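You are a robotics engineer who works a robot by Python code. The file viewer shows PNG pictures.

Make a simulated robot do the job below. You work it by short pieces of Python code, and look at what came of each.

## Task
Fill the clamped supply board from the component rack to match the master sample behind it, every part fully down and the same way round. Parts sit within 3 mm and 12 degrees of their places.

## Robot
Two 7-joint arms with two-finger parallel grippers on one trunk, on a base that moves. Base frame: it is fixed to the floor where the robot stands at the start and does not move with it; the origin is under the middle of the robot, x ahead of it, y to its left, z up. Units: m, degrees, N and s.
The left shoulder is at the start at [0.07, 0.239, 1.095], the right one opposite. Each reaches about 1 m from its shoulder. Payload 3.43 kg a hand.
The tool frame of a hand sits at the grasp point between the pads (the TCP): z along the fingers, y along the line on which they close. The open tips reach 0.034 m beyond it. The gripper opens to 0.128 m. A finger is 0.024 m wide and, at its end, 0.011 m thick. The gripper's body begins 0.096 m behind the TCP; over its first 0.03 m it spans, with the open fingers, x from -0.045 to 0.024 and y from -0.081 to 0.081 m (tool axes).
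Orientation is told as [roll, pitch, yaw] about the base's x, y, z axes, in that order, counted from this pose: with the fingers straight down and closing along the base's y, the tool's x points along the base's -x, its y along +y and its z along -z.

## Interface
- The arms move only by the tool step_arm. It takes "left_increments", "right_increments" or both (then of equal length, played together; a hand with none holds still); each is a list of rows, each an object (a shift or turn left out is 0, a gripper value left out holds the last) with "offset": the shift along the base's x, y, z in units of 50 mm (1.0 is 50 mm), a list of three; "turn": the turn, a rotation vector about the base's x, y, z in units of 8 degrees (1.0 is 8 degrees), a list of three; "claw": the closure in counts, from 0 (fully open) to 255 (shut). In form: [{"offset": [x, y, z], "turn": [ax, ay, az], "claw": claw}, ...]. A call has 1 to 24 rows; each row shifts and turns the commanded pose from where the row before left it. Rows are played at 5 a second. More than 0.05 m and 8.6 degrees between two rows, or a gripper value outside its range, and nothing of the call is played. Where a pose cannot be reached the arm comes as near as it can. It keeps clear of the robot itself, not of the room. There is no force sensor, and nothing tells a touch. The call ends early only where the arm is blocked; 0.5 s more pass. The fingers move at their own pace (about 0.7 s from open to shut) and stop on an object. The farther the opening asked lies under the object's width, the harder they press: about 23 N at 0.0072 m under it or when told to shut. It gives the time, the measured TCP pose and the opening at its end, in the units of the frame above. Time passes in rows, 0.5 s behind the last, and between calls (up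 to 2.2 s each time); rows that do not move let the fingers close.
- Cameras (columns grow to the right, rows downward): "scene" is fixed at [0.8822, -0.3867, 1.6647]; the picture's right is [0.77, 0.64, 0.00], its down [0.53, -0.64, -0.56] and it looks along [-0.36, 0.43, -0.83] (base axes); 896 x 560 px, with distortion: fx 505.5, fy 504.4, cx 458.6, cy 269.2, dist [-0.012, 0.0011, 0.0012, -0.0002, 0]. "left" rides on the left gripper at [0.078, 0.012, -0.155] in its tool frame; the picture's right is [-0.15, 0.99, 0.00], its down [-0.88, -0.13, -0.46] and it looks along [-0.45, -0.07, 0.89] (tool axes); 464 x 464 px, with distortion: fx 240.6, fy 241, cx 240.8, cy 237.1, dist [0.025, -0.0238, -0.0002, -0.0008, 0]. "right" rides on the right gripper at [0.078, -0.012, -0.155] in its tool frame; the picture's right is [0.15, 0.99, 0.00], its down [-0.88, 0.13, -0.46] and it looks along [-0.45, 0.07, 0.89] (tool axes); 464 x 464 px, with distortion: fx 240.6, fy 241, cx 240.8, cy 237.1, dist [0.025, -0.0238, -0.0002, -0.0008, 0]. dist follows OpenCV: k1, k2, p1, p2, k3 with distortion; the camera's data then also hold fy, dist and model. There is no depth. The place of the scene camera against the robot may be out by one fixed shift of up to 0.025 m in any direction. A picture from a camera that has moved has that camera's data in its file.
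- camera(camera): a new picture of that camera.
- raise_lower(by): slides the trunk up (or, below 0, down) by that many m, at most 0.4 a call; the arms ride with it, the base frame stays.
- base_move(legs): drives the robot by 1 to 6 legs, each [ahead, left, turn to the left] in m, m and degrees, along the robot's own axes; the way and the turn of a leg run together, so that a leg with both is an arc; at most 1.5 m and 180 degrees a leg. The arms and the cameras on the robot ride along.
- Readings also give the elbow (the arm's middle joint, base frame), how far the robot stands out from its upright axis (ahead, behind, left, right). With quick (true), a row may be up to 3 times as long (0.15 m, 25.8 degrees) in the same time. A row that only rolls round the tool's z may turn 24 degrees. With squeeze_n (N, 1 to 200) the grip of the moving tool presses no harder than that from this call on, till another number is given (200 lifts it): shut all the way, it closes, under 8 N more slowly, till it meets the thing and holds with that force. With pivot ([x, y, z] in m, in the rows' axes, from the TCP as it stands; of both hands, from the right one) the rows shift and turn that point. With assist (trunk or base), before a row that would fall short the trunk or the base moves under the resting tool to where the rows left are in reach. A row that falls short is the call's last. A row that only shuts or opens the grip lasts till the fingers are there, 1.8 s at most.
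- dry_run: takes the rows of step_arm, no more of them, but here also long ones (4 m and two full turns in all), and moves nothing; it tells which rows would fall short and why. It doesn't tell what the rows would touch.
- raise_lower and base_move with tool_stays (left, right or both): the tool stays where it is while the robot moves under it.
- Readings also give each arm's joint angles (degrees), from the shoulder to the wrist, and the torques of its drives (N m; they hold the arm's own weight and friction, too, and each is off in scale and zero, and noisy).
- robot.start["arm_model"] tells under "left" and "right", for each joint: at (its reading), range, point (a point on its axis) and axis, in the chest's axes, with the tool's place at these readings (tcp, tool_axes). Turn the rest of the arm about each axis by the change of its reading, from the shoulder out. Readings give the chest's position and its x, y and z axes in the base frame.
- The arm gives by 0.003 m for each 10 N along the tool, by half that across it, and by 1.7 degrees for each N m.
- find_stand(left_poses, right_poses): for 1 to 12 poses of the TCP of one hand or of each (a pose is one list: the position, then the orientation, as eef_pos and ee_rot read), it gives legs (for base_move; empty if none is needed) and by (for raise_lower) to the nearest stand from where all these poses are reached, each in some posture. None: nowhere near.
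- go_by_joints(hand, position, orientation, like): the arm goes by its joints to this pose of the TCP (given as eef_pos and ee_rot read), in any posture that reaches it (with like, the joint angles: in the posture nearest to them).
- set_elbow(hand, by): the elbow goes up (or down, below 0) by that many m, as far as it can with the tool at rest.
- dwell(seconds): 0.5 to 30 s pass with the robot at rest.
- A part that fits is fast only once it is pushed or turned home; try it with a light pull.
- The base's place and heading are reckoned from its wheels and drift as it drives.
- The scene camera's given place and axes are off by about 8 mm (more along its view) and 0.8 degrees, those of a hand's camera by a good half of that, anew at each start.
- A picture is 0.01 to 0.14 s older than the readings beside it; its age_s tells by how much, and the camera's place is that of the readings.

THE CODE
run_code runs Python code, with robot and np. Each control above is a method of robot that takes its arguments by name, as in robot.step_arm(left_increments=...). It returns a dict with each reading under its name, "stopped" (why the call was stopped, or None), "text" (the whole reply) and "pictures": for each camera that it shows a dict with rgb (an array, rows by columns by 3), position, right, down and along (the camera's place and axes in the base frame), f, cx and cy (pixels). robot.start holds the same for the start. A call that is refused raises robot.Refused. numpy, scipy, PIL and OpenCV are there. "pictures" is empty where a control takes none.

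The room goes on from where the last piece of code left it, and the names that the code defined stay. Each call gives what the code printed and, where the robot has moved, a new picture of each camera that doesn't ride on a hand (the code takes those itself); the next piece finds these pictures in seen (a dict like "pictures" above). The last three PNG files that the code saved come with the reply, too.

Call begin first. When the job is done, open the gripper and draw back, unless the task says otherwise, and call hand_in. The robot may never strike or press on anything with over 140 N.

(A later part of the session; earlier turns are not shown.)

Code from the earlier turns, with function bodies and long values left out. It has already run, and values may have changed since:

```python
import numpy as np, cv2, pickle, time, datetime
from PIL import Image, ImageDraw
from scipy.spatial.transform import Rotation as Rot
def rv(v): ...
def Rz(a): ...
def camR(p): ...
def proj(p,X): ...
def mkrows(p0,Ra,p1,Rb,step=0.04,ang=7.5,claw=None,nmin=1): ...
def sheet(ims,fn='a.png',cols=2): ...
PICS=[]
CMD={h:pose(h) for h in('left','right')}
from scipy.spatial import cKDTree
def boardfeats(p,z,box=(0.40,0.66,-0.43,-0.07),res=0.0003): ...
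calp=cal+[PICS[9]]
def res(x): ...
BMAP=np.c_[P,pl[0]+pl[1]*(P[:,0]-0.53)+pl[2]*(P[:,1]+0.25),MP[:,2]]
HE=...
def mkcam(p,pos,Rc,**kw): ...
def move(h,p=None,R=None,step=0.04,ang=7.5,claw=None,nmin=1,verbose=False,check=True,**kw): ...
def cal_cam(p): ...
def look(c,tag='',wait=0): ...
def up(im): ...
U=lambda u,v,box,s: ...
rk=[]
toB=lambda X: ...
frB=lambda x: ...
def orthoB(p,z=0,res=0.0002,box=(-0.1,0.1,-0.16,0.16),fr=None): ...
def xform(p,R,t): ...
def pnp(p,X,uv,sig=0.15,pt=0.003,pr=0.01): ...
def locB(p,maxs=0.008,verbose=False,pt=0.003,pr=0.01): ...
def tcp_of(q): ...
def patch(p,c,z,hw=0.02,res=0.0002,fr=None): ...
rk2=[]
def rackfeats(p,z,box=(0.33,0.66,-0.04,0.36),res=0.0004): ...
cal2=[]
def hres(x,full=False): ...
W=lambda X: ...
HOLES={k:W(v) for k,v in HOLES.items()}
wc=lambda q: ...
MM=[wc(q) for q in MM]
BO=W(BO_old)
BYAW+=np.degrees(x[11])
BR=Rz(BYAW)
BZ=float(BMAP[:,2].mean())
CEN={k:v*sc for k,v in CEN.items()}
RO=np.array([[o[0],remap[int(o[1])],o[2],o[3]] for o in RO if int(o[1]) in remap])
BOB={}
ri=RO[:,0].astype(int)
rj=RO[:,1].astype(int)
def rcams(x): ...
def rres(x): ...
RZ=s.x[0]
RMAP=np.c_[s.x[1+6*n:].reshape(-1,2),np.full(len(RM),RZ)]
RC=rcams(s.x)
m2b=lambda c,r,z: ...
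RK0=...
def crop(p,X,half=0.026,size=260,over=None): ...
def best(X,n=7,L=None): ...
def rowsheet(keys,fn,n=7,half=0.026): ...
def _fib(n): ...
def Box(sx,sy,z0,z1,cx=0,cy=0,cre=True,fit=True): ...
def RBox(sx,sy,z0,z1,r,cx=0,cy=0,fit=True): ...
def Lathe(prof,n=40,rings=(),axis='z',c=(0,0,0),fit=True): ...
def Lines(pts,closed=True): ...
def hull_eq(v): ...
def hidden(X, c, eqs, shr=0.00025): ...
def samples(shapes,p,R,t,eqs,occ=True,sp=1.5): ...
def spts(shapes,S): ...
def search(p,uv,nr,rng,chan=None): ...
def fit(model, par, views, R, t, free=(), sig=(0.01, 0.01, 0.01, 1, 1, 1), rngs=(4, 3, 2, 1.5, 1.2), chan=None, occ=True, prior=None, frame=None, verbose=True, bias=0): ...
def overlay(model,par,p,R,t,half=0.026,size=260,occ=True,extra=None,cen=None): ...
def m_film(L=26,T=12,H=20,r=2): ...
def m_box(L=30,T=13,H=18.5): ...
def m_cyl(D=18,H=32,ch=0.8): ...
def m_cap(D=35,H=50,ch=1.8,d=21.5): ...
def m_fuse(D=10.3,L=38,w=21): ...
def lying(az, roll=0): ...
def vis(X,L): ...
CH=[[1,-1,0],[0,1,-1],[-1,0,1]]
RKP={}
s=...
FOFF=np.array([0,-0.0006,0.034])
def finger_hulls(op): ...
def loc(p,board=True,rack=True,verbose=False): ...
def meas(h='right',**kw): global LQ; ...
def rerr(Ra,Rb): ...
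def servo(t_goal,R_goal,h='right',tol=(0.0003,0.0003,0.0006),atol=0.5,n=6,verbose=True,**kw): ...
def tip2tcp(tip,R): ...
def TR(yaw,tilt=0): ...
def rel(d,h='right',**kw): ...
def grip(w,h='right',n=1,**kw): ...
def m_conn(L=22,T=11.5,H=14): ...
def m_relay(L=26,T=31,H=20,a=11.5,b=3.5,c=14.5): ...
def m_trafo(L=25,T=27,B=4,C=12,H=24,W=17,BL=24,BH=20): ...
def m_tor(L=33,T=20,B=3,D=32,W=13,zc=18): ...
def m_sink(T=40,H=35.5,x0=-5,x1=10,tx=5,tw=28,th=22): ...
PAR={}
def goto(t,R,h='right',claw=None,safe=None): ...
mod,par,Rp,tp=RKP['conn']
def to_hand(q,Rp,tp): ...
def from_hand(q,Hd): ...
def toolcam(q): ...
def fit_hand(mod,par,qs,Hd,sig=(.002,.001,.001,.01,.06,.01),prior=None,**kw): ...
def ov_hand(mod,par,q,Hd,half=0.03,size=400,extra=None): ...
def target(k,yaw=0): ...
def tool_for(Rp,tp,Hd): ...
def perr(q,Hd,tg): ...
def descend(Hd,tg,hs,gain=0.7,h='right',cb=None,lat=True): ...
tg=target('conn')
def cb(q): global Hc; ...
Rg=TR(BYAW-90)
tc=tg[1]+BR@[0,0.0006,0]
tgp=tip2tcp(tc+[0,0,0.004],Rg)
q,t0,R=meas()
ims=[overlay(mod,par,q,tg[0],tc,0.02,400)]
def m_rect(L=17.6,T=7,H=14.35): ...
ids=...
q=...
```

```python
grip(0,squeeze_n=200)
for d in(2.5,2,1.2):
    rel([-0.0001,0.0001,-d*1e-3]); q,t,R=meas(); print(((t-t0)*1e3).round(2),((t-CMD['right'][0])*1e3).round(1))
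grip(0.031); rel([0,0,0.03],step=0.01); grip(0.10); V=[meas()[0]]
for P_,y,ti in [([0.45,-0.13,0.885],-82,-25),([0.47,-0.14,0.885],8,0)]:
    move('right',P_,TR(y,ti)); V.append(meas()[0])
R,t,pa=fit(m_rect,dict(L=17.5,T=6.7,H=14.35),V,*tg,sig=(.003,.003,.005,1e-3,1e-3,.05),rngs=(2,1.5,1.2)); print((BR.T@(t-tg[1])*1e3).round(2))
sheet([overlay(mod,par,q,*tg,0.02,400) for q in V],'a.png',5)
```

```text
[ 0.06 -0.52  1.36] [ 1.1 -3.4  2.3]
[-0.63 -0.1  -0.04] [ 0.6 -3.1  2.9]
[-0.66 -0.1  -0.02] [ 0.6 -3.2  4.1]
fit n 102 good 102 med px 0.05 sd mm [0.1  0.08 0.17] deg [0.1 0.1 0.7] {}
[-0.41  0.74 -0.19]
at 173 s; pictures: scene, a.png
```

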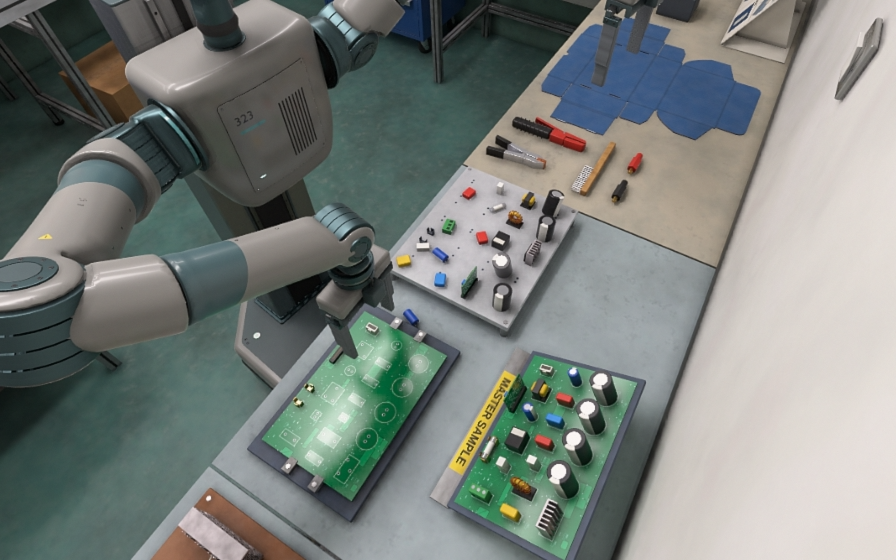

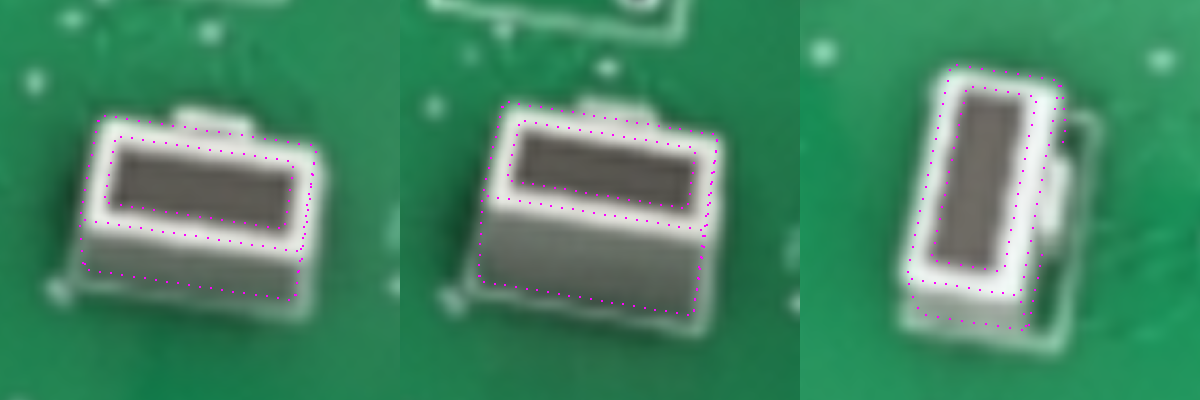

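```python
extra=[p for p in PICS if 'loc' in p and p['loc']['nfeat'][1]>=5 and p['tcp'][0][1]>0]
for p in extra: print(p['id'],p['loc']['nfeat'],p['tcp'][0],((tcp_of(p['loc'])[0]-p['tcp'][0])*1e3).round(2),round(p['loc']['rms'],2))
for i,c in enumerate(RC):
    e=proj(c,RMAP[rj[ri==i]])-RO[ri==i,2:]; print(i,'rack rms %.2f'%np.sqrt((e**2).sum(1).mean()), 'max %.2f'%np.abs(e).max(), ('board rms %.2f'%np.sqrt(((proj(c,BOB[i][0])-BOB[i][1])**2).sum(1).mean())) if i in BOB else '', c['tcp'][0])
print(s.status,s.nfev)
```

```text
76 (0, 8) [0.3853 0.1598 0.8776] [-1.78  0.72 -0.17] 0.07
77 (0, 8) [0.3873 0.1588 0.881 ] [-1.81  1.42 -0.84] 0.07
78 (0, 8) [0.3863 0.1604 0.8814] [-1.19  0.64 -0.99] 0.05
79 (0, 5) [0.3869 0.1595 0.8664] [-1.99  1.53 -1.59] 0.04
80 (0, 8) [0.3864 0.1611 0.8597] [-1.27  0.08  0.02] 0.06
81 (0, 8) [0.3889 0.16   0.8596] [-2.42  1.24 -0.63] 0.06
82 (0, 8) [0.3879 0.1602 0.86  ] [-2.16  1.34 -1.05] 0.07
83 (0, 8) [0.3876 0.1603 0.8601] [-2.23  1.36 -1.02] 0.06
84 (0, 6) [0.3865 0.1611 0.8616] [-1.08  0.83 -1.55] 0.06
85 (0, 7) [0.3862 0.1608 0.8617] [-1.16  0.89 -1.4 ] 0.14
86 (0, 9) [0.3867 0.1603 0.8655] [-0.79  1.09 -1.22] 0.1
87 (0, 9) [0.3866 0.1603 0.8699] [-1.33  0.91 -1.18] 0.1
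88 (0, 9) [0.3866 0.1618 0.8832] [-2.    0.72 -0.73] 0.07
0 rack rms 0.17 max 0.22 board rms 0.16 [0.5194 0.0465 0.9915]
1 rack rms 0.06 max 0.11  [0.5193 0.1988 0.991 ]
2 rack rms 0.23 max 0.41 board rms 0.22 [0.597  0.1493 0.9935]
3 rack rms 1.15 max 1.16 board rms 0.18 [ 0.499  -0.0422  0.9463]
4 rack rms 0.15 max 0.20 board rms 0.14 [0.4967 0.0692 0.9469]
5 rack rms 0.05 max 0.09  [0.4892 0.1981 0.9468]
6 rack rms 0.06 max 0.08  [0.5801 0.2172 0.9462]
7 rack rms 0.20 max 0.30 board rms 0.25 [0.5907 0.0748 0.9442]
8 rack rms 0.07 max 0.11  [0.4785 0.0994 0.9463]
9 rack rms 0.08 max 0.15  [0.4591 0.2012 0.9469]
10 rack rms 0.07 max 0.08 board rms 0.21 [ 0.4809 -0.0005  0.9468]
11 rack rms 0.63 max 0.72 board rms 0.19 [ 0.4493 -0.0033  0.9463]
12 rack rms 0.28 max 0.54 board rms 0.20 [0.4375 0.0961 0.9477]
13 rack rms 0.08 max 0.11  [0.4303 0.2181 0.9449]
Traceback (most recent call last):
  File "code44", line 6, in <module>
    print(s.status,s.nfev)
          ^^^^^^^^
AttributeError: 'int' object has no attribute 'status'
at 173 s; pictures: none, as the robot has not moved
```

```python
from scipy.sparse import lil_matrix
import scipy.sparse as sp
def collect(pics):
    out=[]
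    for q in pics:
        o=[]
        try:
            qq=locB(q,maxs=0.005); f=boardfeats(qq,BZ); d,j=cKDTree(BMAP[:,[0,1,3]]).query(f[:,[0,1,4]]); m=d<0.0006
            if m.sum()>=12 and np.linalg.norm(qq['position']-q['position'])<0.006: o+=[(jj,*u) for jj,u in zip(j[m],f[m,2:4])]
        except Exception as e: pass
        f=rackfeats(q,RZ)
        if len(f)>=4:
            A=f[:,:2]; dd=(RMAP[None,:,:2]-A[:,None]).reshape(-1,2); dd=dd[np.abs(dd).max(1)<0.005]
            if len(dd):
                A=A+dd[max(cKDTree(dd).query_ball_point(dd,0.0015),key=len)].mean(0); d,j=cKDTree(RMAP[:,:2]).query(A); m=d<0.0018
                if m.sum()>=4: o+=[(len(BMAP)+jj,*u) for jj,u in zip(j[m],f[m,2:4])]
        if o: out.append((q,np.array(o)))
    return out
ALL=collect([cal_cam(p) for p in calp+cal2+rk+rk2+[PICS[i] for i in(1,76,79,80,85,88,90,92,99,112,113,114,115)]])
print([(q['id'],int((o[:,0]<len(BMAP)).sum()),int((o[:,0]>=len(BMAP)).sum())) for q,o in ALL])
nI=len(ALL); nB=len(BMAP); nR=len(RMAP); G=22
def junp(x):
    g=x[:G]; dp=x[G:G+6*nI].reshape(nI,6); B=x[G+6*nI:G+6*nI+2*nB].reshape(nB,2); Rr=x[G+6*nI+2*nB:].reshape(nR,2)
    X=np.r_[np.c_[B,g[6]+g[7]*(B[:,0]-.53)+g[8]*(B[:,1]+.24)],np.c_[Rr,g[9]+g[10]*(Rr[:,0]-.47)+g[11]*(Rr[:,1]-.15)]]
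    return g,dp,X
d0=np.array([0.025,-0.0238,-0.0002,-0.0008,0.])
def jhe(g): return (HE['right'][0]+g[:3],rv(g[3:6])@HE['right'][1],dict(f=240.6+g[12],fy=241+g[13],cx=240.3+g[14],cy=236.6+g[15],dist=d0+g[16:21]))
def jcams(x):
    g,dp,X=junp(x); ht,hR,intr=jhe(g); out=[]
    for (q,o),d in zip(ALL,dp):
        t,R=q['tcp']; t=t+d[:3]; R=rv(d[3:])@R; out.append(mkcam(q,t+R@ht,R@hR,**intr))
    return out
GS=np.array([.005]*3+[.01]*3+[1,.02,.02,1,.02,.02,2,2,2,2,.02,.02,.002,.002,.01,1])
def jres(x):
    g,dp,X=junp(x); r=[(proj(c,X[o[:,0].astype(int)])-o[:,1:]).ravel()/0.1 for c,(q,o) in zip(jcams(x),ALL)]
    r=np.concatenate(r); r=np.sign(r)*np.sqrt(2*(np.sqrt(1+r*r)-1))
    return np.r_[r,(dp/([.0007]*3+[.0013]*3)).ravel(),(g-g0)/GS]
g0=np.zeros(G); g0[6]=BZ; g0[9]=RZ
x=np.r_[g0,np.zeros(6*nI),BMAP[:,:2].ravel(),RMAP[:,:2].ravel()]
def gn(f,x,it=8):
    lam=1e-6
    for k in range(it):
        r=f(x); J=np.empty((len(r),len(x)))
        for i in range(len(x)):
            y=x.copy(); y[i]+=1e-6; J[:,i]=(f(y)-r)/1e-6
        Hs=J.T@J; dx=-np.linalg.solve(Hs+lam*np.diag(np.diag(Hs))*1e-3+1e-9*np.eye(len(x)),J.T@r)
        a=1
        while (f(x+a*dx)**2).sum()>(r**2).sum() and a>0.01: a/=2
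        x=x+a*dx; print(round((r**2).sum()),a,end='; ')
    return x,Hs
t1=time.time(); x,Hs=gn(jres,x,6); print(time.time()-t1)
g,dp,X=junp(x); sd=np.sqrt(np.diag(np.linalg.inv(Hs)))[:G]
print('he',g[:3]*1e3,np.degrees(g[3:6]),'board',g[6:9],'rack',g[9:12],'intr',g[12:21]); print('sd',sd)
for c,(q,o),d in zip(jcams(x),ALL,dp):
    e=np.linalg.norm(proj(c,X[o[:,0].astype(int)])-o[:,1:],axis=1); print(q['id'],q['tcp'][0].round(2),(d[:3]*1e3).round(1),np.degrees(d[3:]).round(2),'rms %.2f max %.2f'%(np.sqrt((e**2).mean()),e.max()))
print((toB(X[nB:])*1e3).round(2).tolist())
```

```text
[(10, 107, 0), (11, 105, 0), (12, 100, 0), (13, 96, 0), (14, 87, 0), (15, 101, 0), (16, 99, 0), (17, 107, 0), (18, 108, 0), (19, 103, 0), (20, 96, 0), (9, 105, 0), (60, 88, 0), (61, 86, 0), (62, 89, 0), (63, 60, 0), (64, 77, 0), (65, 78, 0), (66, 93, 0), (67, 71, 0), (68, 112, 0), (69, 79, 0), (70, 114, 0), (28, 49, 11), (29, 0, 13), (30, 21, 9), (49, 81, 6), (50, 40, 11), (51, 0, 12), (52, 0, 9), (53, 34, 10), (54, 0, 11), (55, 0, 10), (56, 13, 5), (57, 54, 11), (58, 25, 12), (59, 0, 14), (1, 0, 5), (76, 0, 8), (79, 0, 8), (80, 0, 8), (85, 0, 9), (88, 0, 9), (90, 35, 0), (92, 38, 0), (99, 38, 0), (112, 46, 0), (113, 40, 0), (114, 36, 0), (115, 93, 0)]
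56610 1; 38276 1; 24978 1; 16361 1; 10680 1; 7347 1; 25.762903690338135
he [0.2405 0.6482 0.3789] [ 0.0248  0.0355 -0.0199] board [ 0.8002  0.0005 -0.0003] rack [ 0.8254 -0.0018 -0.0014] intr [ 0.0297  0.0427  0.0437 -0.0456  0.0002 -0.0006 -0.0001 -0.      0.0002]
sd [0.0001 0.0001 0.0005 0.0004 0.0004 0.0005 0.0005 0.0003 0.0003 0.0005 0.0012 0.0009 0.1181 0.1106 0.0861 0.1383 0.0005 0.0007 0.0001 0.0001 0.0003 1.    ]
10 [ 0.52 -0.24  0.86] [ 1.   0.7 -0.4] [-0.02 -0.03 -0.  ] rms 0.11 max 0.27
11 [ 0.58 -0.3   0.86] [0.2 0.3 0. ] [-0.04 -0.03 -0.01] rms 0.10 max 0.43
12 [ 0.58 -0.17  0.86] [0.8 0.1 1.2] [ 0.05  0.02 -0.02] rms 0.11 max 0.43
13 [ 0.55 -0.24  0.87] [2.3 0.8 0.2] [ 0.06 -0.07  0.04] rms 0.14 max 0.31
14 [ 0.55 -0.24  0.87] [2.3 0.9 0.1] [ 0.01 -0.01  0.09] rms 0.14 max 0.50
15 [ 0.55 -0.24  0.87] [0.2 0.8 0.3] [-0.06 -0.04 -0.1 ] rms 0.09 max 0.28
16 [ 0.56 -0.24  0.87] [ 0.4 -0.4 -1.1] [ 0.08 -0.14  0.01] rms 0.12 max 0.33
17 [ 0.56 -0.24  0.87] [-0.4  1.1  0.4] [-0.01  0.13 -0.01] rms 0.25 max 0.56
18 [ 0.56 -0.24  0.87] [ 0.1  0.2 -0.5] [-0.01 -0.05  0.02] rms 0.12 max 0.70
19 [ 0.56 -0.24  0.87] [ 0.3  0.  -0.9] [ 0.02  0.15 -0.05] rms 0.11 max 0.43
20 [ 0.56 -0.24  0.95] [-0.   0.6  0.7] [ 0.03  0.   -0.  ] rms 0.13 max 0.43
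9 [ 0.52 -0.24  0.9 ] [1.4 0.4 0.1] [-0.04 -0.01 -0.02] rms 0.14 max 0.39
60 [ 0.5  -0.24  0.89] [-0.6  0.5 -0.4] [-0.1   0.11 -0.1 ] rms 0.11 max 0.24
61 [ 0.52 -0.24  0.89] [0.4 0.8 0.8] [-0.07  0.09  0.06] rms 0.12 max 0.31
62 [ 0.53 -0.22  0.89] [ 1.2  0.6 -0.8] [-0.02  0.03 -0.03] rms 0.13 max 0.28
63 [ 0.53 -0.22  0.88] [ 0.7  1.6 -0.3] [-0.16  0.08  0.08] rms 0.13 max 0.28
64 [ 0.53 -0.24  0.89] [0.2 1.6 0.1] [ 0.1  -0.06  0.04] rms 0.13 max 0.29
65 [ 0.53 -0.24  0.89] [ 0.1  0.5 -0.5] [0.07 0.02 0.03] rms 0.12 max 0.32
66 [ 0.53 -0.26  0.89] [0.4 0.8 0.5] [-0.08 -0.04 -0.04] rms 0.12 max 0.39
67 [ 0.53 -0.24  0.89] [-0.5  0.6 -1. ] [-0.07 -0.01  0.09] rms 0.12 max 0.30
68 [ 0.53 -0.24  0.89] [ 0.6 -0.1  1. ] [ 0.01  0.   -0.11] rms 0.12 max 0.39
69 [ 0.55 -0.24  0.88] [ 0.3 -0.7  0.2] [ 0.07 -0.12  0.03] rms 0.15 max 0.36
70 [ 0.55 -0.24  0.89] [ 0.8  0.2 -1.6] [-0.02 -0.07 -0.01] rms 0.10 max 0.36
28 [0.52 0.05 0.99] [ 0.1  0.3 -0.3] [0.01 0.12 0.03] rms 0.09 max 0.22
29 [0.52 0.2  0.99] [-1.   0.2 -0.4] [0.02 0.04 0.05] rms 0.43 max 0.68
30 [0.6  0.15 0.99] [-0.8 -0.2  0.6] [0.03 0.03 0.04] rms 0.29 max 0.49
49 [ 0.5  -0.04  0.95] [0.6 0.5 0.8] [-0.14  0.02  0.04] rms 0.13 max 0.33
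50 [0.5  0.07 0.95] [0.9 0.1 0.5] [-0.12 -0.05 -0.01] rms 0.08 max 0.18
51 [0.49 0.2  0.95] [ 0.5 -0.2  0.4] [-0.05 -0.01  0.02] rms 0.04 max 0.05
52 [0.58 0.22 0.95] [0.6 0.3 0.3] [ 0.   -0.01 -0.02] rms 1.16 max 1.26
53 [0.59 0.08 0.95] [-0.3 -0.4 -0.5] [-0.08 -0.    0.01] rms 0.27 max 0.45
54 [0.48 0.1  0.95] [-0.2  0.8  0.1] [0.02 0.01 0.05] rms 0.53 max 0.68
55 [0.46 0.2  0.95] [ 0.4 -0.2 -0.7] [ 0.03 -0.02  0.  ] rms 0.55 max 0.73
56 [ 0.48 -0.    0.95] [-0.7 -0.2  0.4] [ 0.06 -0.02 -0.03] rms 0.15 max 0.36
57 [ 0.45 -0.    0.95] [ 0.7 -0.  -0.5] [ 0.05 -0.03 -0.01] rms 0.18 max 0.44
58 [0.44 0.1  0.95] [-0.3  0.5 -0.2] [-0.04 -0.05 -0.01] rms 0.13 max 0.29
59 [0.43 0.22 0.94] [ 0.  -0.2  0.4] [ 0.01 -0.03  0.01] rms 0.27 max 0.45
1 [ 0.36 -0.03  1.09] [-0.5  0.7  0.1] [ 0.06  0.02 -0.02] rms 0.09 max 0.13
76 [0.39 0.16 0.88] [0.4 0.2 0.8] [-0.   -0.    0.03] rms 0.47 max 0.60
79 [0.39 0.16 0.87] [ 0.7  0.5 -0.1] [0.   0.   0.02] rms 1.23 max 1.36
80 [0.39 0.16 0.86] [ 0.7 -0.4  1.2] [-0.01  0.03  0.03] rms 0.24 max 0.29
85 [0.39 0.16 0.86] [ 1.   0.4 -0. ] [0.01 0.02 0.02] rms 0.54 max 0.66
88 [0.39 0.16 0.88] [0.4 0.2 0.4] [ 0.   -0.01 -0.01] rms 0.72 max 0.80
90 [ 0.45 -0.12  0.85] [-0.3  0.4  0.6] [-0.02 -0.02 -0.02] rms 0.12 max 0.28
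92 [ 0.45 -0.12  0.85] [ 0.3 -0.2  1.5] [-0.02 -0.02  0.04] rms 0.59 max 0.76
99 [ 0.45 -0.12  0.85] [ 0.5  0.6 -0.6] [ 0.02 -0.04  0.  ] rms 0.10 max 0.20
112 [ 0.45 -0.12  0.87] [0.6 0.8 0. ] [ 0.05 -0.08  0.01] rms 0.13 max 0.39
113 [ 0.45 -0.13  0.89] [-0.4  0.2  0.3] [ 0.   -0.1   0.02] rms 0.14 max 0.32
114 [ 0.45 -0.13  0.89] [ 0.8 -0.6  1.3] [0.05 0.05 0.02] rms 0.15 max 0.30
115 [ 0.47 -0.14  0.89] [0.9 0.2 0.4] [ 0.17  0.01 -0.02] rms 0.13 max 0.33
[[58.77, 360.66, 24.83], [-11.36, 288.0, 25.05], [-11.42, 338.09, 24.99], [-11.39, 360.64, 24.97], [-11.39, 410.74, 24.91], [-11.39, 418.27, 24.9], [-11.34, 469.68, 24.84], [-11.3, 489.75, 24.82], [-81.52, 295.55, 25.17], [-81.56, 468.37, 24.98], [-81.6, 541.07, 24.9], [-81.62, 548.59, 24.89], [58.79, 338.08, 24.85], [129.03, 354.37, 24.7]]
at 173 s; pictures: none, as the robot has not moved
```

```python
def jraw(x):
    g,dp,X=junp(x); r=np.concatenate([(proj(c,X[o[:,0].astype(int)])-o[:,1:]).ravel()/0.08 for c,(q,o) in zip(jcams(x),ALL)])
    return np.r_[r,(dp/([.0007]*3+[.0013]*3)).ravel(),(g-g0)/GS],len(r)
GS[[7,8,10,11]]=0.001
for k in range(8):
    r,n_=jraw(x); J=np.empty((len(r),len(x)))
    for i in range(len(x)):
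        y=x.copy(); y[i]+=1e-6; J[:,i]=(jraw(y)[0]-r)/1e-6
    w=np.ones(len(r))
    if k>=2: w[:n_]=1/(1+(r[:n_]/2.5)**2)
    Hs=J.T@(J*w[:,None]); dx=-np.linalg.solve(Hs+1e-9*np.eye(len(x)),J.T@(w*r)); x=x+dx; print(round((w*r*r).sum()),'%.1e'%np.abs(dx[G:]).max(),end='; ')
g,dp,X=junp(x); sd=np.sqrt(np.diag(np.linalg.inv(Hs)))[:G]
print('he',g[:3]*1e3,np.degrees(g[3:6]),'board',g[6:9],'rack',g[9:12],'intr',g[12:21]); print('sd',sd)
JC=jcams(x); print([round(float(np.sqrt(((proj(c,X[o[:,0].astype(int)])-o[:,1:])**2).sum(1).mean())),2) for c,(q,o) in zip(JC,ALL)])
print('dp sd',(dp[:,:3].std(0)*1e3),np.degrees(dp[:,3:].std(0)),'max',np.abs(dp[:,:3]).max(0)*1e3)
print((toB(X[nB:])*1e3).round(2).tolist())
M,_=cv2.estimateAffinePartial2D(BMAP[:,:2],X[:nB,:2],ransacReprojThreshold=1); print(M,'shift',(X[:nB]-BMAP[:,:3]).mean(0)*1e3)
```

```text
17354 2.4e-03; 6337 8.3e-06; 4196 2.9e-04; 4149 7.6e-05; 4142 2.2e-05; 4140 7.2e-06; 4139 2.6e-06; 4139 1.0e-06; he [-0.0396  0.2887 -0.0321] [-0.004   0.0277  0.0315] board [ 0.8001  0.0002 -0.0002] rack [ 0.8262 -0.0004  0.    ] intr [ 0.1165  0.0935  0.0664  0.1727  0.0002 -0.0004  0.      0.      0.0001]
sd [0.0001 0.0001 0.0005 0.0003 0.0003 0.0005 0.0005 0.0003 0.0003 0.0005 0.0005 0.0005 0.0827 0.0764 0.0621 0.1021 0.0004 0.0004 0.0001 0.0001 0.0002 1.    ]
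[0.11, 0.1, 0.11, 0.11, 0.14, 0.09, 0.12, 0.1, 0.12, 0.11, 0.13, 0.14, 0.11, 0.12, 0.13, 0.13, 0.12, 0.12, 0.13, 0.12, 0.12, 0.14, 0.1, 0.09, 0.04, 0.09, 0.12, 0.08, 0.04, 0.03, 0.09, 0.04, 0.04, 0.15, 0.11, 0.1, 0.06, 0.05, 0.04, 0.05, 0.04, 0.09, 0.04, 0.12, 0.09, 0.1, 0.14, 0.14, 0.15, 0.13]
dp sd [0.5826 0.5057 0.6777] [0.0651 0.0639 0.0446] max [1.4865 1.1126 1.7285]
[[58.33, 360.22, 25.64], [-11.7, 287.72, 25.67], [-11.72, 337.75, 25.67], [-11.68, 360.27, 25.67], [-11.62, 410.29, 25.67], [-11.62, 417.81, 25.68], [-11.52, 469.1, 25.68], [-11.47, 489.12, 25.68], [-81.79, 295.29, 25.69], [-81.6, 467.88, 25.71], [-81.55, 540.41, 25.71], [-81.55, 547.92, 25.71], [58.33, 337.69, 25.64], [128.32, 353.87, 25.62]]
Traceback (most recent call last):
  File "code46", line 18, in <module>
    M,_=cv2.estimateAffinePartial2D(BMAP[:,:2],X[:nB,:2],ransacReprojThreshold=1); print(M,'shift',(X[:nB]-BMAP[:,:3]).mean(0)*1e3)
        ~~~~~~~~~~~~~~~~~~~~~~~~~~~^^^^^^^^^^^^^^^^^^^^^^^^^^^^^^^^^^^^^^^^^^^^^^
cv2.error: OpenCV(4.12.0) /io/opencv/modules/calib3d/src/ptsetreg.cpp:1108: error: (-215:Assertion failed) count >= 0 && to.checkVector(2) == count in function 'estimateAffinePartial2D'
at 173 s; pictures: none, as the robot has not moved
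```

```python
A_=BMAP[:,:3].copy(); B_=X[:nB]; ca,cb_=A_.mean(0),B_.mean(0); u_,s_,vt=np.linalg.svd((B_-cb_)[:,:2].T@(A_-ca)[:,:2]); R2=u_@vt; sc=s_.sum()/((A_-ca)[:,:2]**2).sum(); dyaw=np.degrees(np.arctan2(R2[1,0],R2[0,0])); print(sc,dyaw,(cb_-ca)*1e3)
Rw=Rz(dyaw); W=lambda Y:((np.asarray(Y)-ca)*sc)@Rw.T+cb_
HOLES={k:W(v) for k,v in HOLES.items()}; BO=W(BO); BYAW+=dyaw; BR=Rz(BYAW); CEN={k:v*sc for k,v in CEN.items()}
MM=[mkcam(q,W(q['position']),Rw@camR(q)) for q in MM]
BMAP[:,:3]=X[:nB]; BZ=float(BMAP[:,2].mean()); BO[2]=BZ; RMAP=X[nB:].copy(); RZ=float(RMAP[:,2].mean()); HE['right']=jhe(g)
FOFF[1]=-0.0003
JD={c['id']:c for c in JC}; RC=[JD[p['id']] for p in rk+rk2]; CALC=[JD[p['id']] for p in calp+cal2]
pickle.dump((BMAP,HE,HOLES,BO,BYAW,CEN,RMAP,RZ),open('calib.pkl','wb')); h0=RZ-BZ; print(BO,BYAW,RZ)
for k in CEN: print(k,(CEN[k][:2]*1e3).round(2),end='; ')
print()
ims=[]
for k,m,xy,yaw in [('whS','wh',(-11.4,544.2),90),('relay','relay',(58.4,414),180),('tor','tor',(58.4,479.1),0),('trafo','trafo',(58.4,544.2),0),('sink','sink',(128.4,414),0),('capB','cap',(128.4,479.1),0),('capD','cap',(128.4,283.9),0)]:
    mod,par=PAR[m]; t=frB([xy[0]/1e3,xy[1]/1e3,h0]); R=BR@Rz(yaw)
    R,t,par=fit(mod,par,vis(t,RC),R,t,sig=(.003,.003,.003,.05,.05,.05),rngs=(3,2,1.5,1.2),verbose=False); RKP[k]=(mod,par,R,t)
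    print(k,(toB(t)*1e3-[0,0,h0*1e3]).round(2),rerr(R,BR@Rz(yaw)).round(1)); RK0[k]=t+[0,0,0.01]
for k,m,ch,fr in [('redA','film',CH,('L','H')),('redB','film',CH,('L','H')),('blue','film',CH,('L','H')),('yel','film',CH,('L','H')),('term','term',None,('L','H','T')),('whL','wh',None,('L','H'))]:
    mod,par=PAR[m]; R,t=RKP[k][2:]; az=np.degrees(np.arctan2(R[1,2],R[0,2])); R=lying(az); t=np.r_[t[:2],RZ+par['T']/2e3]
    R,t,pa=fit(mod,par,vis(t,RC),R,t,free=fr,chan=ch,sig=(.003,.003,.0002,1e-3,1e-3,.1),rngs=(3,2,1.5,1.2,1)); RKP[k]=(mod,par,R,t); RK0[k]=t+R[:,2]*par['H']/2e3
    print(k,t,(t[2]-RZ)*1e3,'top az',np.degrees(np.arctan2(R[1,2],R[0,2])).round(1)); ims+=[overlay(mod,par,RC[i],R,t) for i in best(RK0[k],7)]
sheet(ims,'a.png',7)
```

```text
1.0003665810885132 -0.044940008367023436 [-0.0088  0.1007 -0.4078]
[ 0.5284 -0.2376  0.8001] 8.02705532629868 0.8261861920979632
cap1 [ 51.08 108.83]; cap2 [51.09 55.86]; cap3 [51.04  2.85]; cap4 [ 51.08 -50.22]; sink [  52.  -106.2]; el1 [ -4.95 118.85]; red1 [-4.93 75.83]; blue [-4.92 35.88]; red2 [-4.9  -4.17]; wh1 [ -4.93 -41.23]; tor [ -4.99 -81.22]; yel [  -4.96 -120.21]; conn [-61.98 121.84]; trafo [-53.    78.86]; el2 [-49.    33.88]; relay [-49.01 -16.23]; wh2 [-49.03 -62.17]; term [ -63.02 -114.23]; card [-87.68  55.43]; fuse [-87.68 -47.37]; 
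whS [-11.06 544.47  -0.34] [ 1.6 -2.1  0.1]
relay [ 58.31 414.15  -0.29] [-1.5 -0.9 -0.1]
tor [ 57.93 479.08   0.45] [ 1.  -0.4  0.4]
trafo [ 58.14 544.06  -0.09] [ 0.1 -0.6 -0.6]
sink [128.95 414.03  -0.36] [-0.1  0.6  0. ]
capB [128.46 478.89  -0.51] [ 0.  -0.3 -1.2]
capD [128.42 283.76  -0.5 ] [-0.  -0.4 -0.2]
fit n 474 good 462 med px 0.15 sd mm [0.07 0.09 0.12] deg [0.1 0.1 0.3] {'L': 25.99, 'H': 19.81}
redA [0.4009 0.249  0.833 ] 6.792196902315251 top az 178.5
fit n 923 good 867 med px 0.15 sd mm [0.05 0.05 0.1 ] deg [0.1 0.1 0.3] {'L': 25.81, 'H': 20.09}
redB [0.485  0.1573 0.8333] 7.124156419239025 top az 51.8
fit n 856 good 826 med px 0.19 sd mm [0.06 0.07 0.1 ] deg [0.1 0.1 0.3] {'L': 25.9, 'H': 19.86}
blue [0.499  0.0338 0.8332] 6.980433794785634 top az -147.5
fit n 678 good 661 med px 0.19 sd mm [0.07 0.07 0.11] deg [0.1 0.1 0.3] {'L': 25.95, 'H': 20.3}
yel [0.3952 0.024  0.8331] 6.880188214944516 top az -36.0
fit n 1426 good 1256 med px 0.19 sd mm [0.04 0.04 0.09] deg [0.1 0.1 0.1] {'L': 30.37, 'H': 19.45, 'T': 13.77}
term [0.4266 0.1483 0.8333] 7.1433293598964775 top az -160.7
fit n 825 good 765 med px 0.13 sd mm [0.05 0.06 0.09] deg [0.1 0.1 0.2] {'L': 13.71, 'H': 25.71}
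whL [0.4199 0.0785 0.8317] 5.5076716099140555 top az -138.3
at 173 s; pictures: a.png
```

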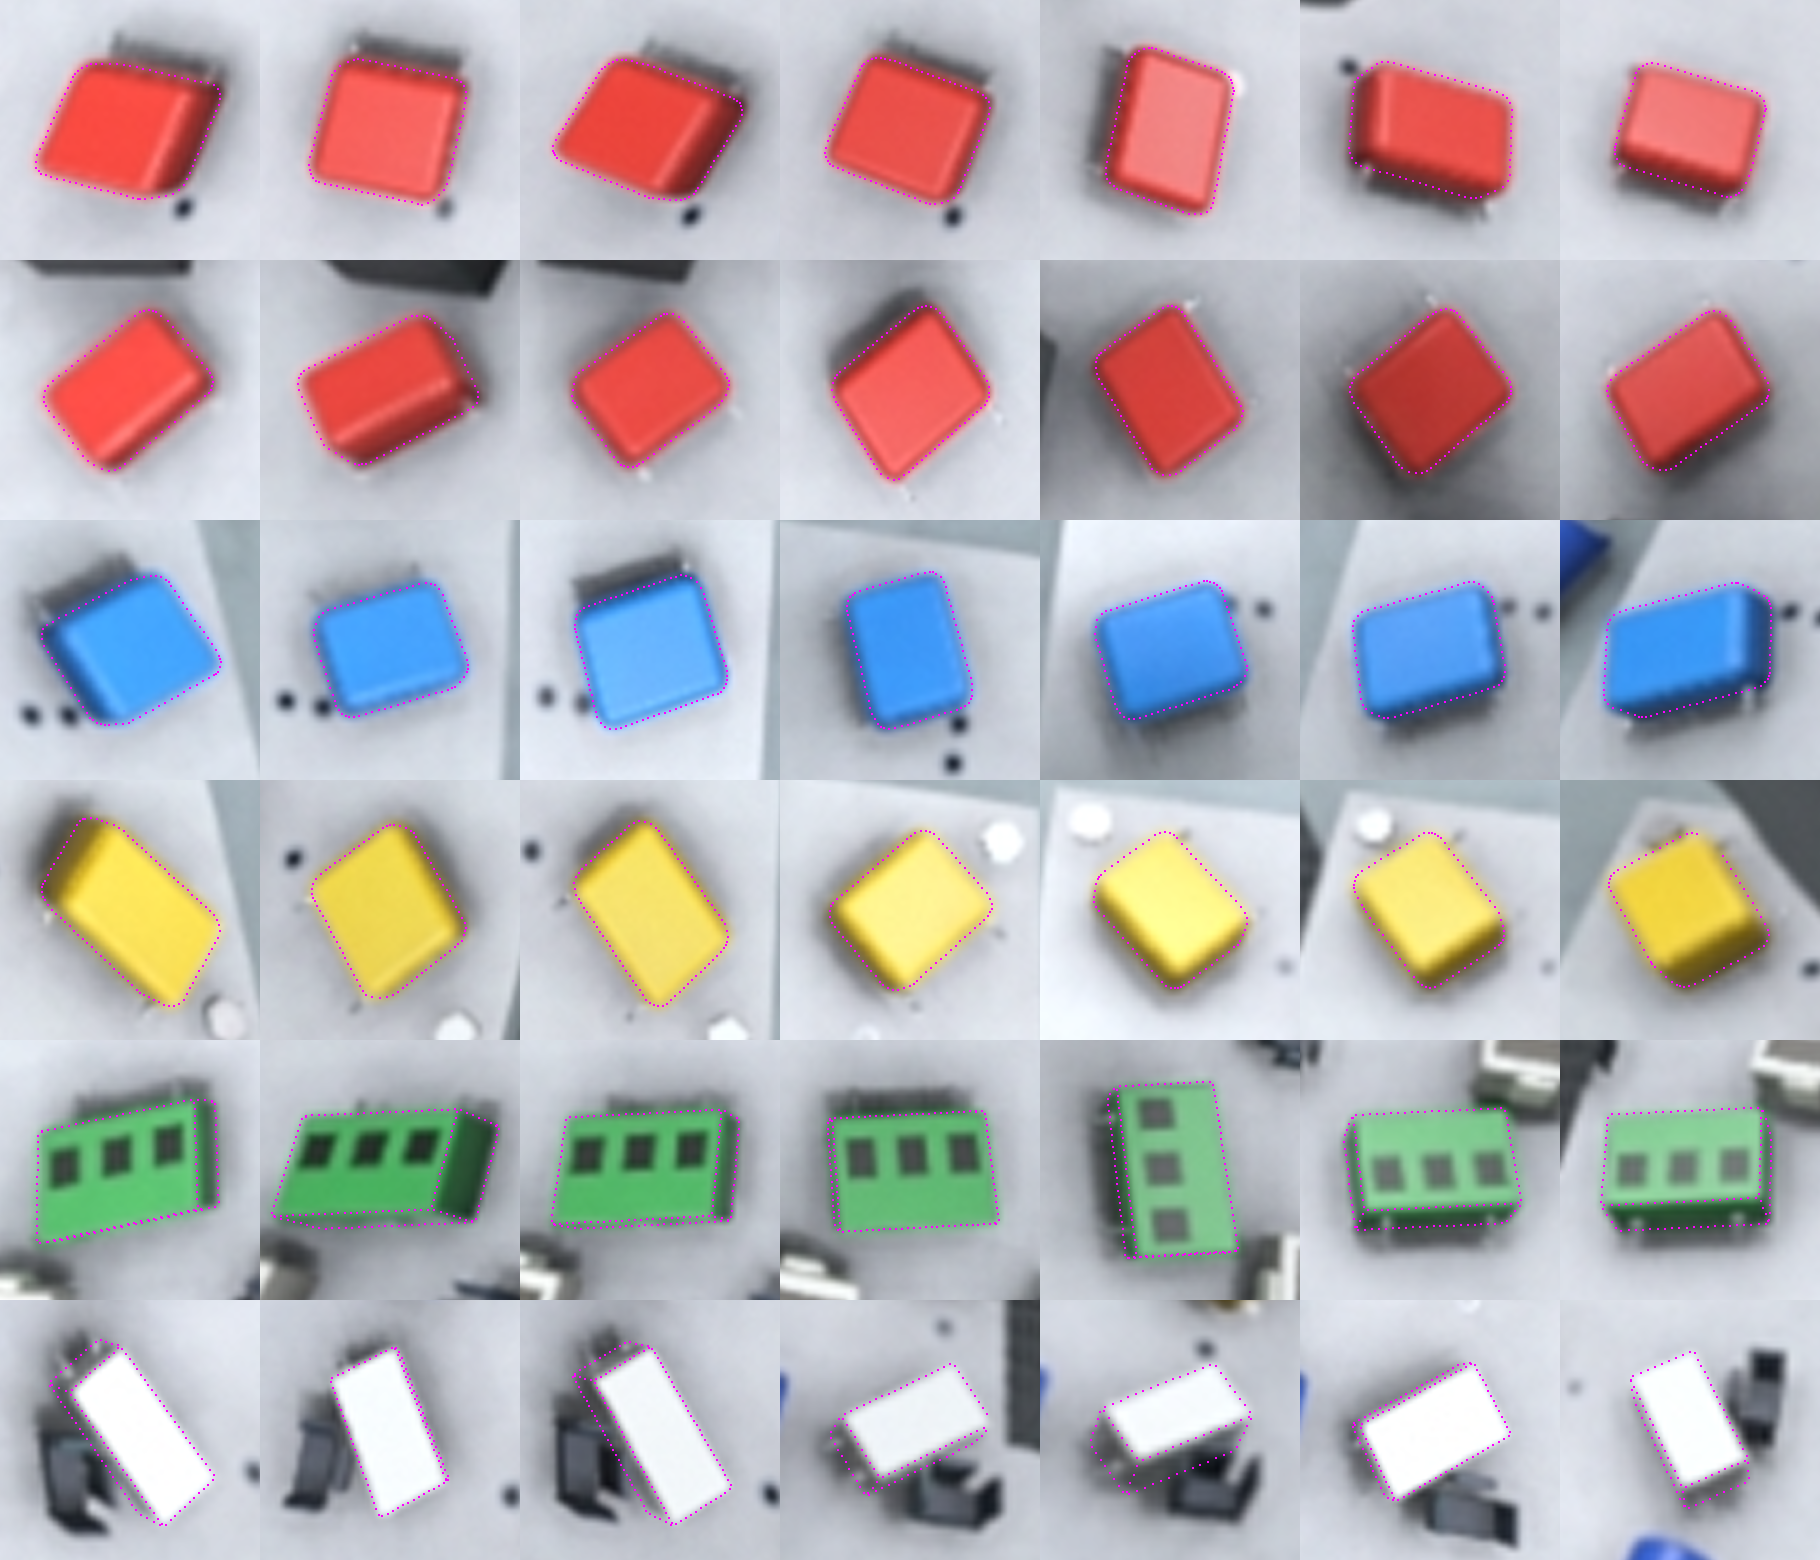

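```python
src=open('lib8.py').read()
old=src[src.index("        def f(x):"):src.index("        R,t,par=un(s.x)")]
new='''        def rr(x):
            R_,t_,pa=un(x); s_=model(**pa) if free else None; r=[]
            for p,S,uv,nr,w,X in obs:
                if free: X=spts(s_,S)[0]
                r.append(((proj(p,X@R_.T+t_)-uv)*nr).sum(1)/0.3)
            return np.concatenate(r),np.r_[F.T@(t_-tp)/sig[:3],F.T@Rot.from_matrix(R_@Rp.T).as_rotvec()/sig[3:],x[6:]/0.005]
        W0=np.concatenate([o[4] for o in obs])*0.6; x=np.zeros(6+len(free)); r0=np.concatenate(rr(x))
        J=np.array([(np.concatenate(rr(x+1e-6*e_))-r0)/1e-6 for e_ in np.eye(len(x))]).T; n_=len(W0)
        for k in range(12):
            c=max(1,rng/1.5)*(1+max(0,3-k)); r=r0+J@x; w=np.r_[W0**2/(1+(r[:n_]/c)**2),np.ones(len(r0)-n_)]
            Hs=J.T@(J*w[:,None]); x=-np.linalg.solve(Hs,J.T@(w*r0))
'''
src=src.replace(old,new).replace("un(s.x)","un(x)").replace("np.linalg.inv(s.jac.T@s.jac)","np.linalg.inv(Hs)")
open('lib8.py','w').write(src)
exec(src[src.index("def fit("):src.index("def overlay(")])
PAR['film']=(m_film,dict(L=26,T=13.3,H=20,r=3.2)); PAR['wh']=(m_box,dict(L=13.7,T=11.6,H=25.7)); PAR['term']=(m_box,dict(L=30.3,T=13.8,H=19.4))
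ims=[]
def padrow(l): return (l+[Image.new('RGB',(260,260))]*7)[:7]
for k,az,c in [('elA',176,RK0['elA']+[0,0,.003]),('elB',170,np.array([0.485,-0.054,0.793]))]:
    mod,par=PAR['el']; R=lying(az); t=c-R[:,2]*0.016
    R,t,pa=fit(mod,par,vis(c,RC),R,t,free=('D','H'),chan=CH,sig=(.01,.01,.01,.2,.2,.2),rngs=(6,4,3,2,1.5,1.2,1)); RKP[k]=(mod,par,R,t); RK0[k]=t+R[:,2]*.016
    print(k,t,RK0[k],R[:,2],'top az',np.degrees(np.arctan2(R[1,2],R[0,2])).round(1)); ims+=padrow([overlay(mod,pa,RC[i],R,t) for i in best(RK0[k],7)])
mod,par=PAR['fuse']; t=np.r_[RK0['fuse'][:2],RZ+.0052]; R=Rz(BYAW-33)
R,t,pa=fit(mod,par,vis(t,RC),R,t,free=('D','L','w'),sig=(.01,.01,.001,.01,.01,.2),rngs=(4,3,2,1.5,1.2,1)); RKP['fuse']=(mod,par,R,t); RK0['fuse']=t; print('fuse',t,R[:,1]); ims+=padrow([overlay(mod,pa,RC[i],R,t) for i in best(t,7)])
for k,top,bot in [('capA',[0.567,0.333,0.874],[0.562,0.312,0.83]),('capC',[0.580,0.1115,0.877],[0.578,0.131,0.83])]:
    mod,par=PAR['cap']; z=np.subtract(top,bot); z/=np.linalg.norm(z); R=Rot.align_vectors([z],[[0,0,1]])[0].as_matrix(); t=np.array(top)-z*0.05
    R,t,pa=fit(mod,par,vis(t+z*.025,RC),R,t,sig=(.01,.01,.01,.3,.3,.3),rngs=(8,6,4,3,2,1.5,1.2,1)); RKP[k]=(mod,par,R,t); RK0[k]=t+R[:,2]*.025
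    print(k,t,R[:,2],'lean',np.degrees(np.arccos(R[2,2])).round(1),'az',np.degrees(np.arctan2(R[1,2],R[0,2])).round(1)); ims+=padrow([overlay(mod,pa,RC[i],R,t,half=.045) for i in best(RK0[k],7)])
sheet(ims,'a.png',7)
def dry(wps,h='right'):
    p0,Ra=CMD[h]; rows=[]
    for p,R in wps:
        rows+=mkrows(p0,Ra,p,R,0.2,45); p0,Ra=np.asarray(p,float),R
    return robot.dry_run(**{h+'_increments':rows})['text']
for k in('redA','term','blue','yel','whL','elA'):
    R,t=RKP[k][2:]; az=np.degrees(np.arctan2(R[1,2],R[0,2])); az=az-360 if az>60 else az
    for al in(45,55):
        Rg=TR(az,al); tg_=tip2tcp(RK0[k],Rg); up_=np.r_[tg_[:2],0.95]
        print(k,al,dry([(up_,TR(az/2)),(up_,TR(az)),(up_,Rg),(tg_,Rg)])[:260])
```

```text
fit n 1077 good 997 med px 0.16 sd mm [0.08 0.06 0.16] deg [4.2 0.6 0.2] {'D': 16.32, 'H': 31.12}
elA [0.4681 0.0737 0.836 ] [0.4522 0.075  0.8359] [-0.9963  0.0858 -0.0073] top az 175.1
fit n 1007 good 939 med px 0.20 sd mm [0.08 0.11 0.21] deg [4.4 1.2 0.3] {'D': 16.74, 'H': 31.14}
elB [ 0.4982 -0.0578  0.7903] [ 0.4826 -0.0541  0.7898] [-0.9733  0.2274 -0.0298] top az 166.9
fit n 1487 good 1311 med px 0.23 sd mm [0.03 0.06 0.13] deg [0.4 0.5 0.2] {'D': 9.12, 'L': 37.87, 'w': 20.71}
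fuse [0.4659 0.2557 0.8317] [ 0.3993  0.9168 -0.0002]
fit n 864 good 756 med px 0.14 sd mm [0.08 0.09 0.1 ] deg [0.2 0.6 2.1] {}
capA [0.5626 0.3142 0.8306] [0.0372 0.2692 0.9624] lean 15.8 az 82.1
fit n 1605 good 1549 med px 0.17 sd mm [0.05 0.05 0.06] deg [0.1 0.4 1.5] {}
capC [0.5746 0.1264 0.8307] [ 0.0064 -0.2787  0.9604] lean 16.2 az -88.7
redA 45 right hand would fall short: row 7, 8 (row 7: joint 2 at its end (1 is at the shoulder); short by 0.001 m and 17.0 degrees; the last pose is in reach with the trunk moved by -0.4 m; with assist the robot looks for a place from which the rows are in reach)
redA 55 right hand would fall short: row 8, 9 (row 8: joint 2 at its end (1 is at the shoulder); short by 0.002 m and 28.0 degrees; the last pose is in reach with the trunk moved by -0.45 m; with assist the robot looks for a place from which the rows are in reach)
term 45 every row is in reach
term 55 every row is in reach
blue 45 right hand would fall short: row 6 (row 6: joint 4 at its end (1 is at the shoulder); short by 0.082 m and 1.0 degrees; another posture of the arm reaches the last pose; with assist the robot looks for a place from which the rows are in reach)
blue 55 right hand would fall short: row 6, 7 (row 6: joint 4 at its end (1 is at the shoulder); short by 0.001 m and 13.0 degrees; the last pose is in reach with the trunk moved by 0.05 m; with assist the robot looks for a place from which the rows are in reach)
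yel 45 every row is in reach
yel 55 every row is in reach
whL 45 right hand would fall short: row 5, 6 (row 5: joint 4 at its end (1 is at the shoulder); short by 0.0 m and 13.0 degrees; the last pose is in reach with the trunk moved by 0.1 m; with assist the robot looks for a place from which the rows are in reach)
whL 55 right hand would fall short: row 6, 7 (row 6: joint 4 at its end (1 is at the shoulder); short by 0.0 m and 24.0 degrees; the last pose is in reach with the trunk moved by 0.1 m; with assist the robot looks for a place from which the rows are in reach)
elA 45 every row is in reach
elA 55 every row is in reach
at 173 s; pictures: scene, a.png
```

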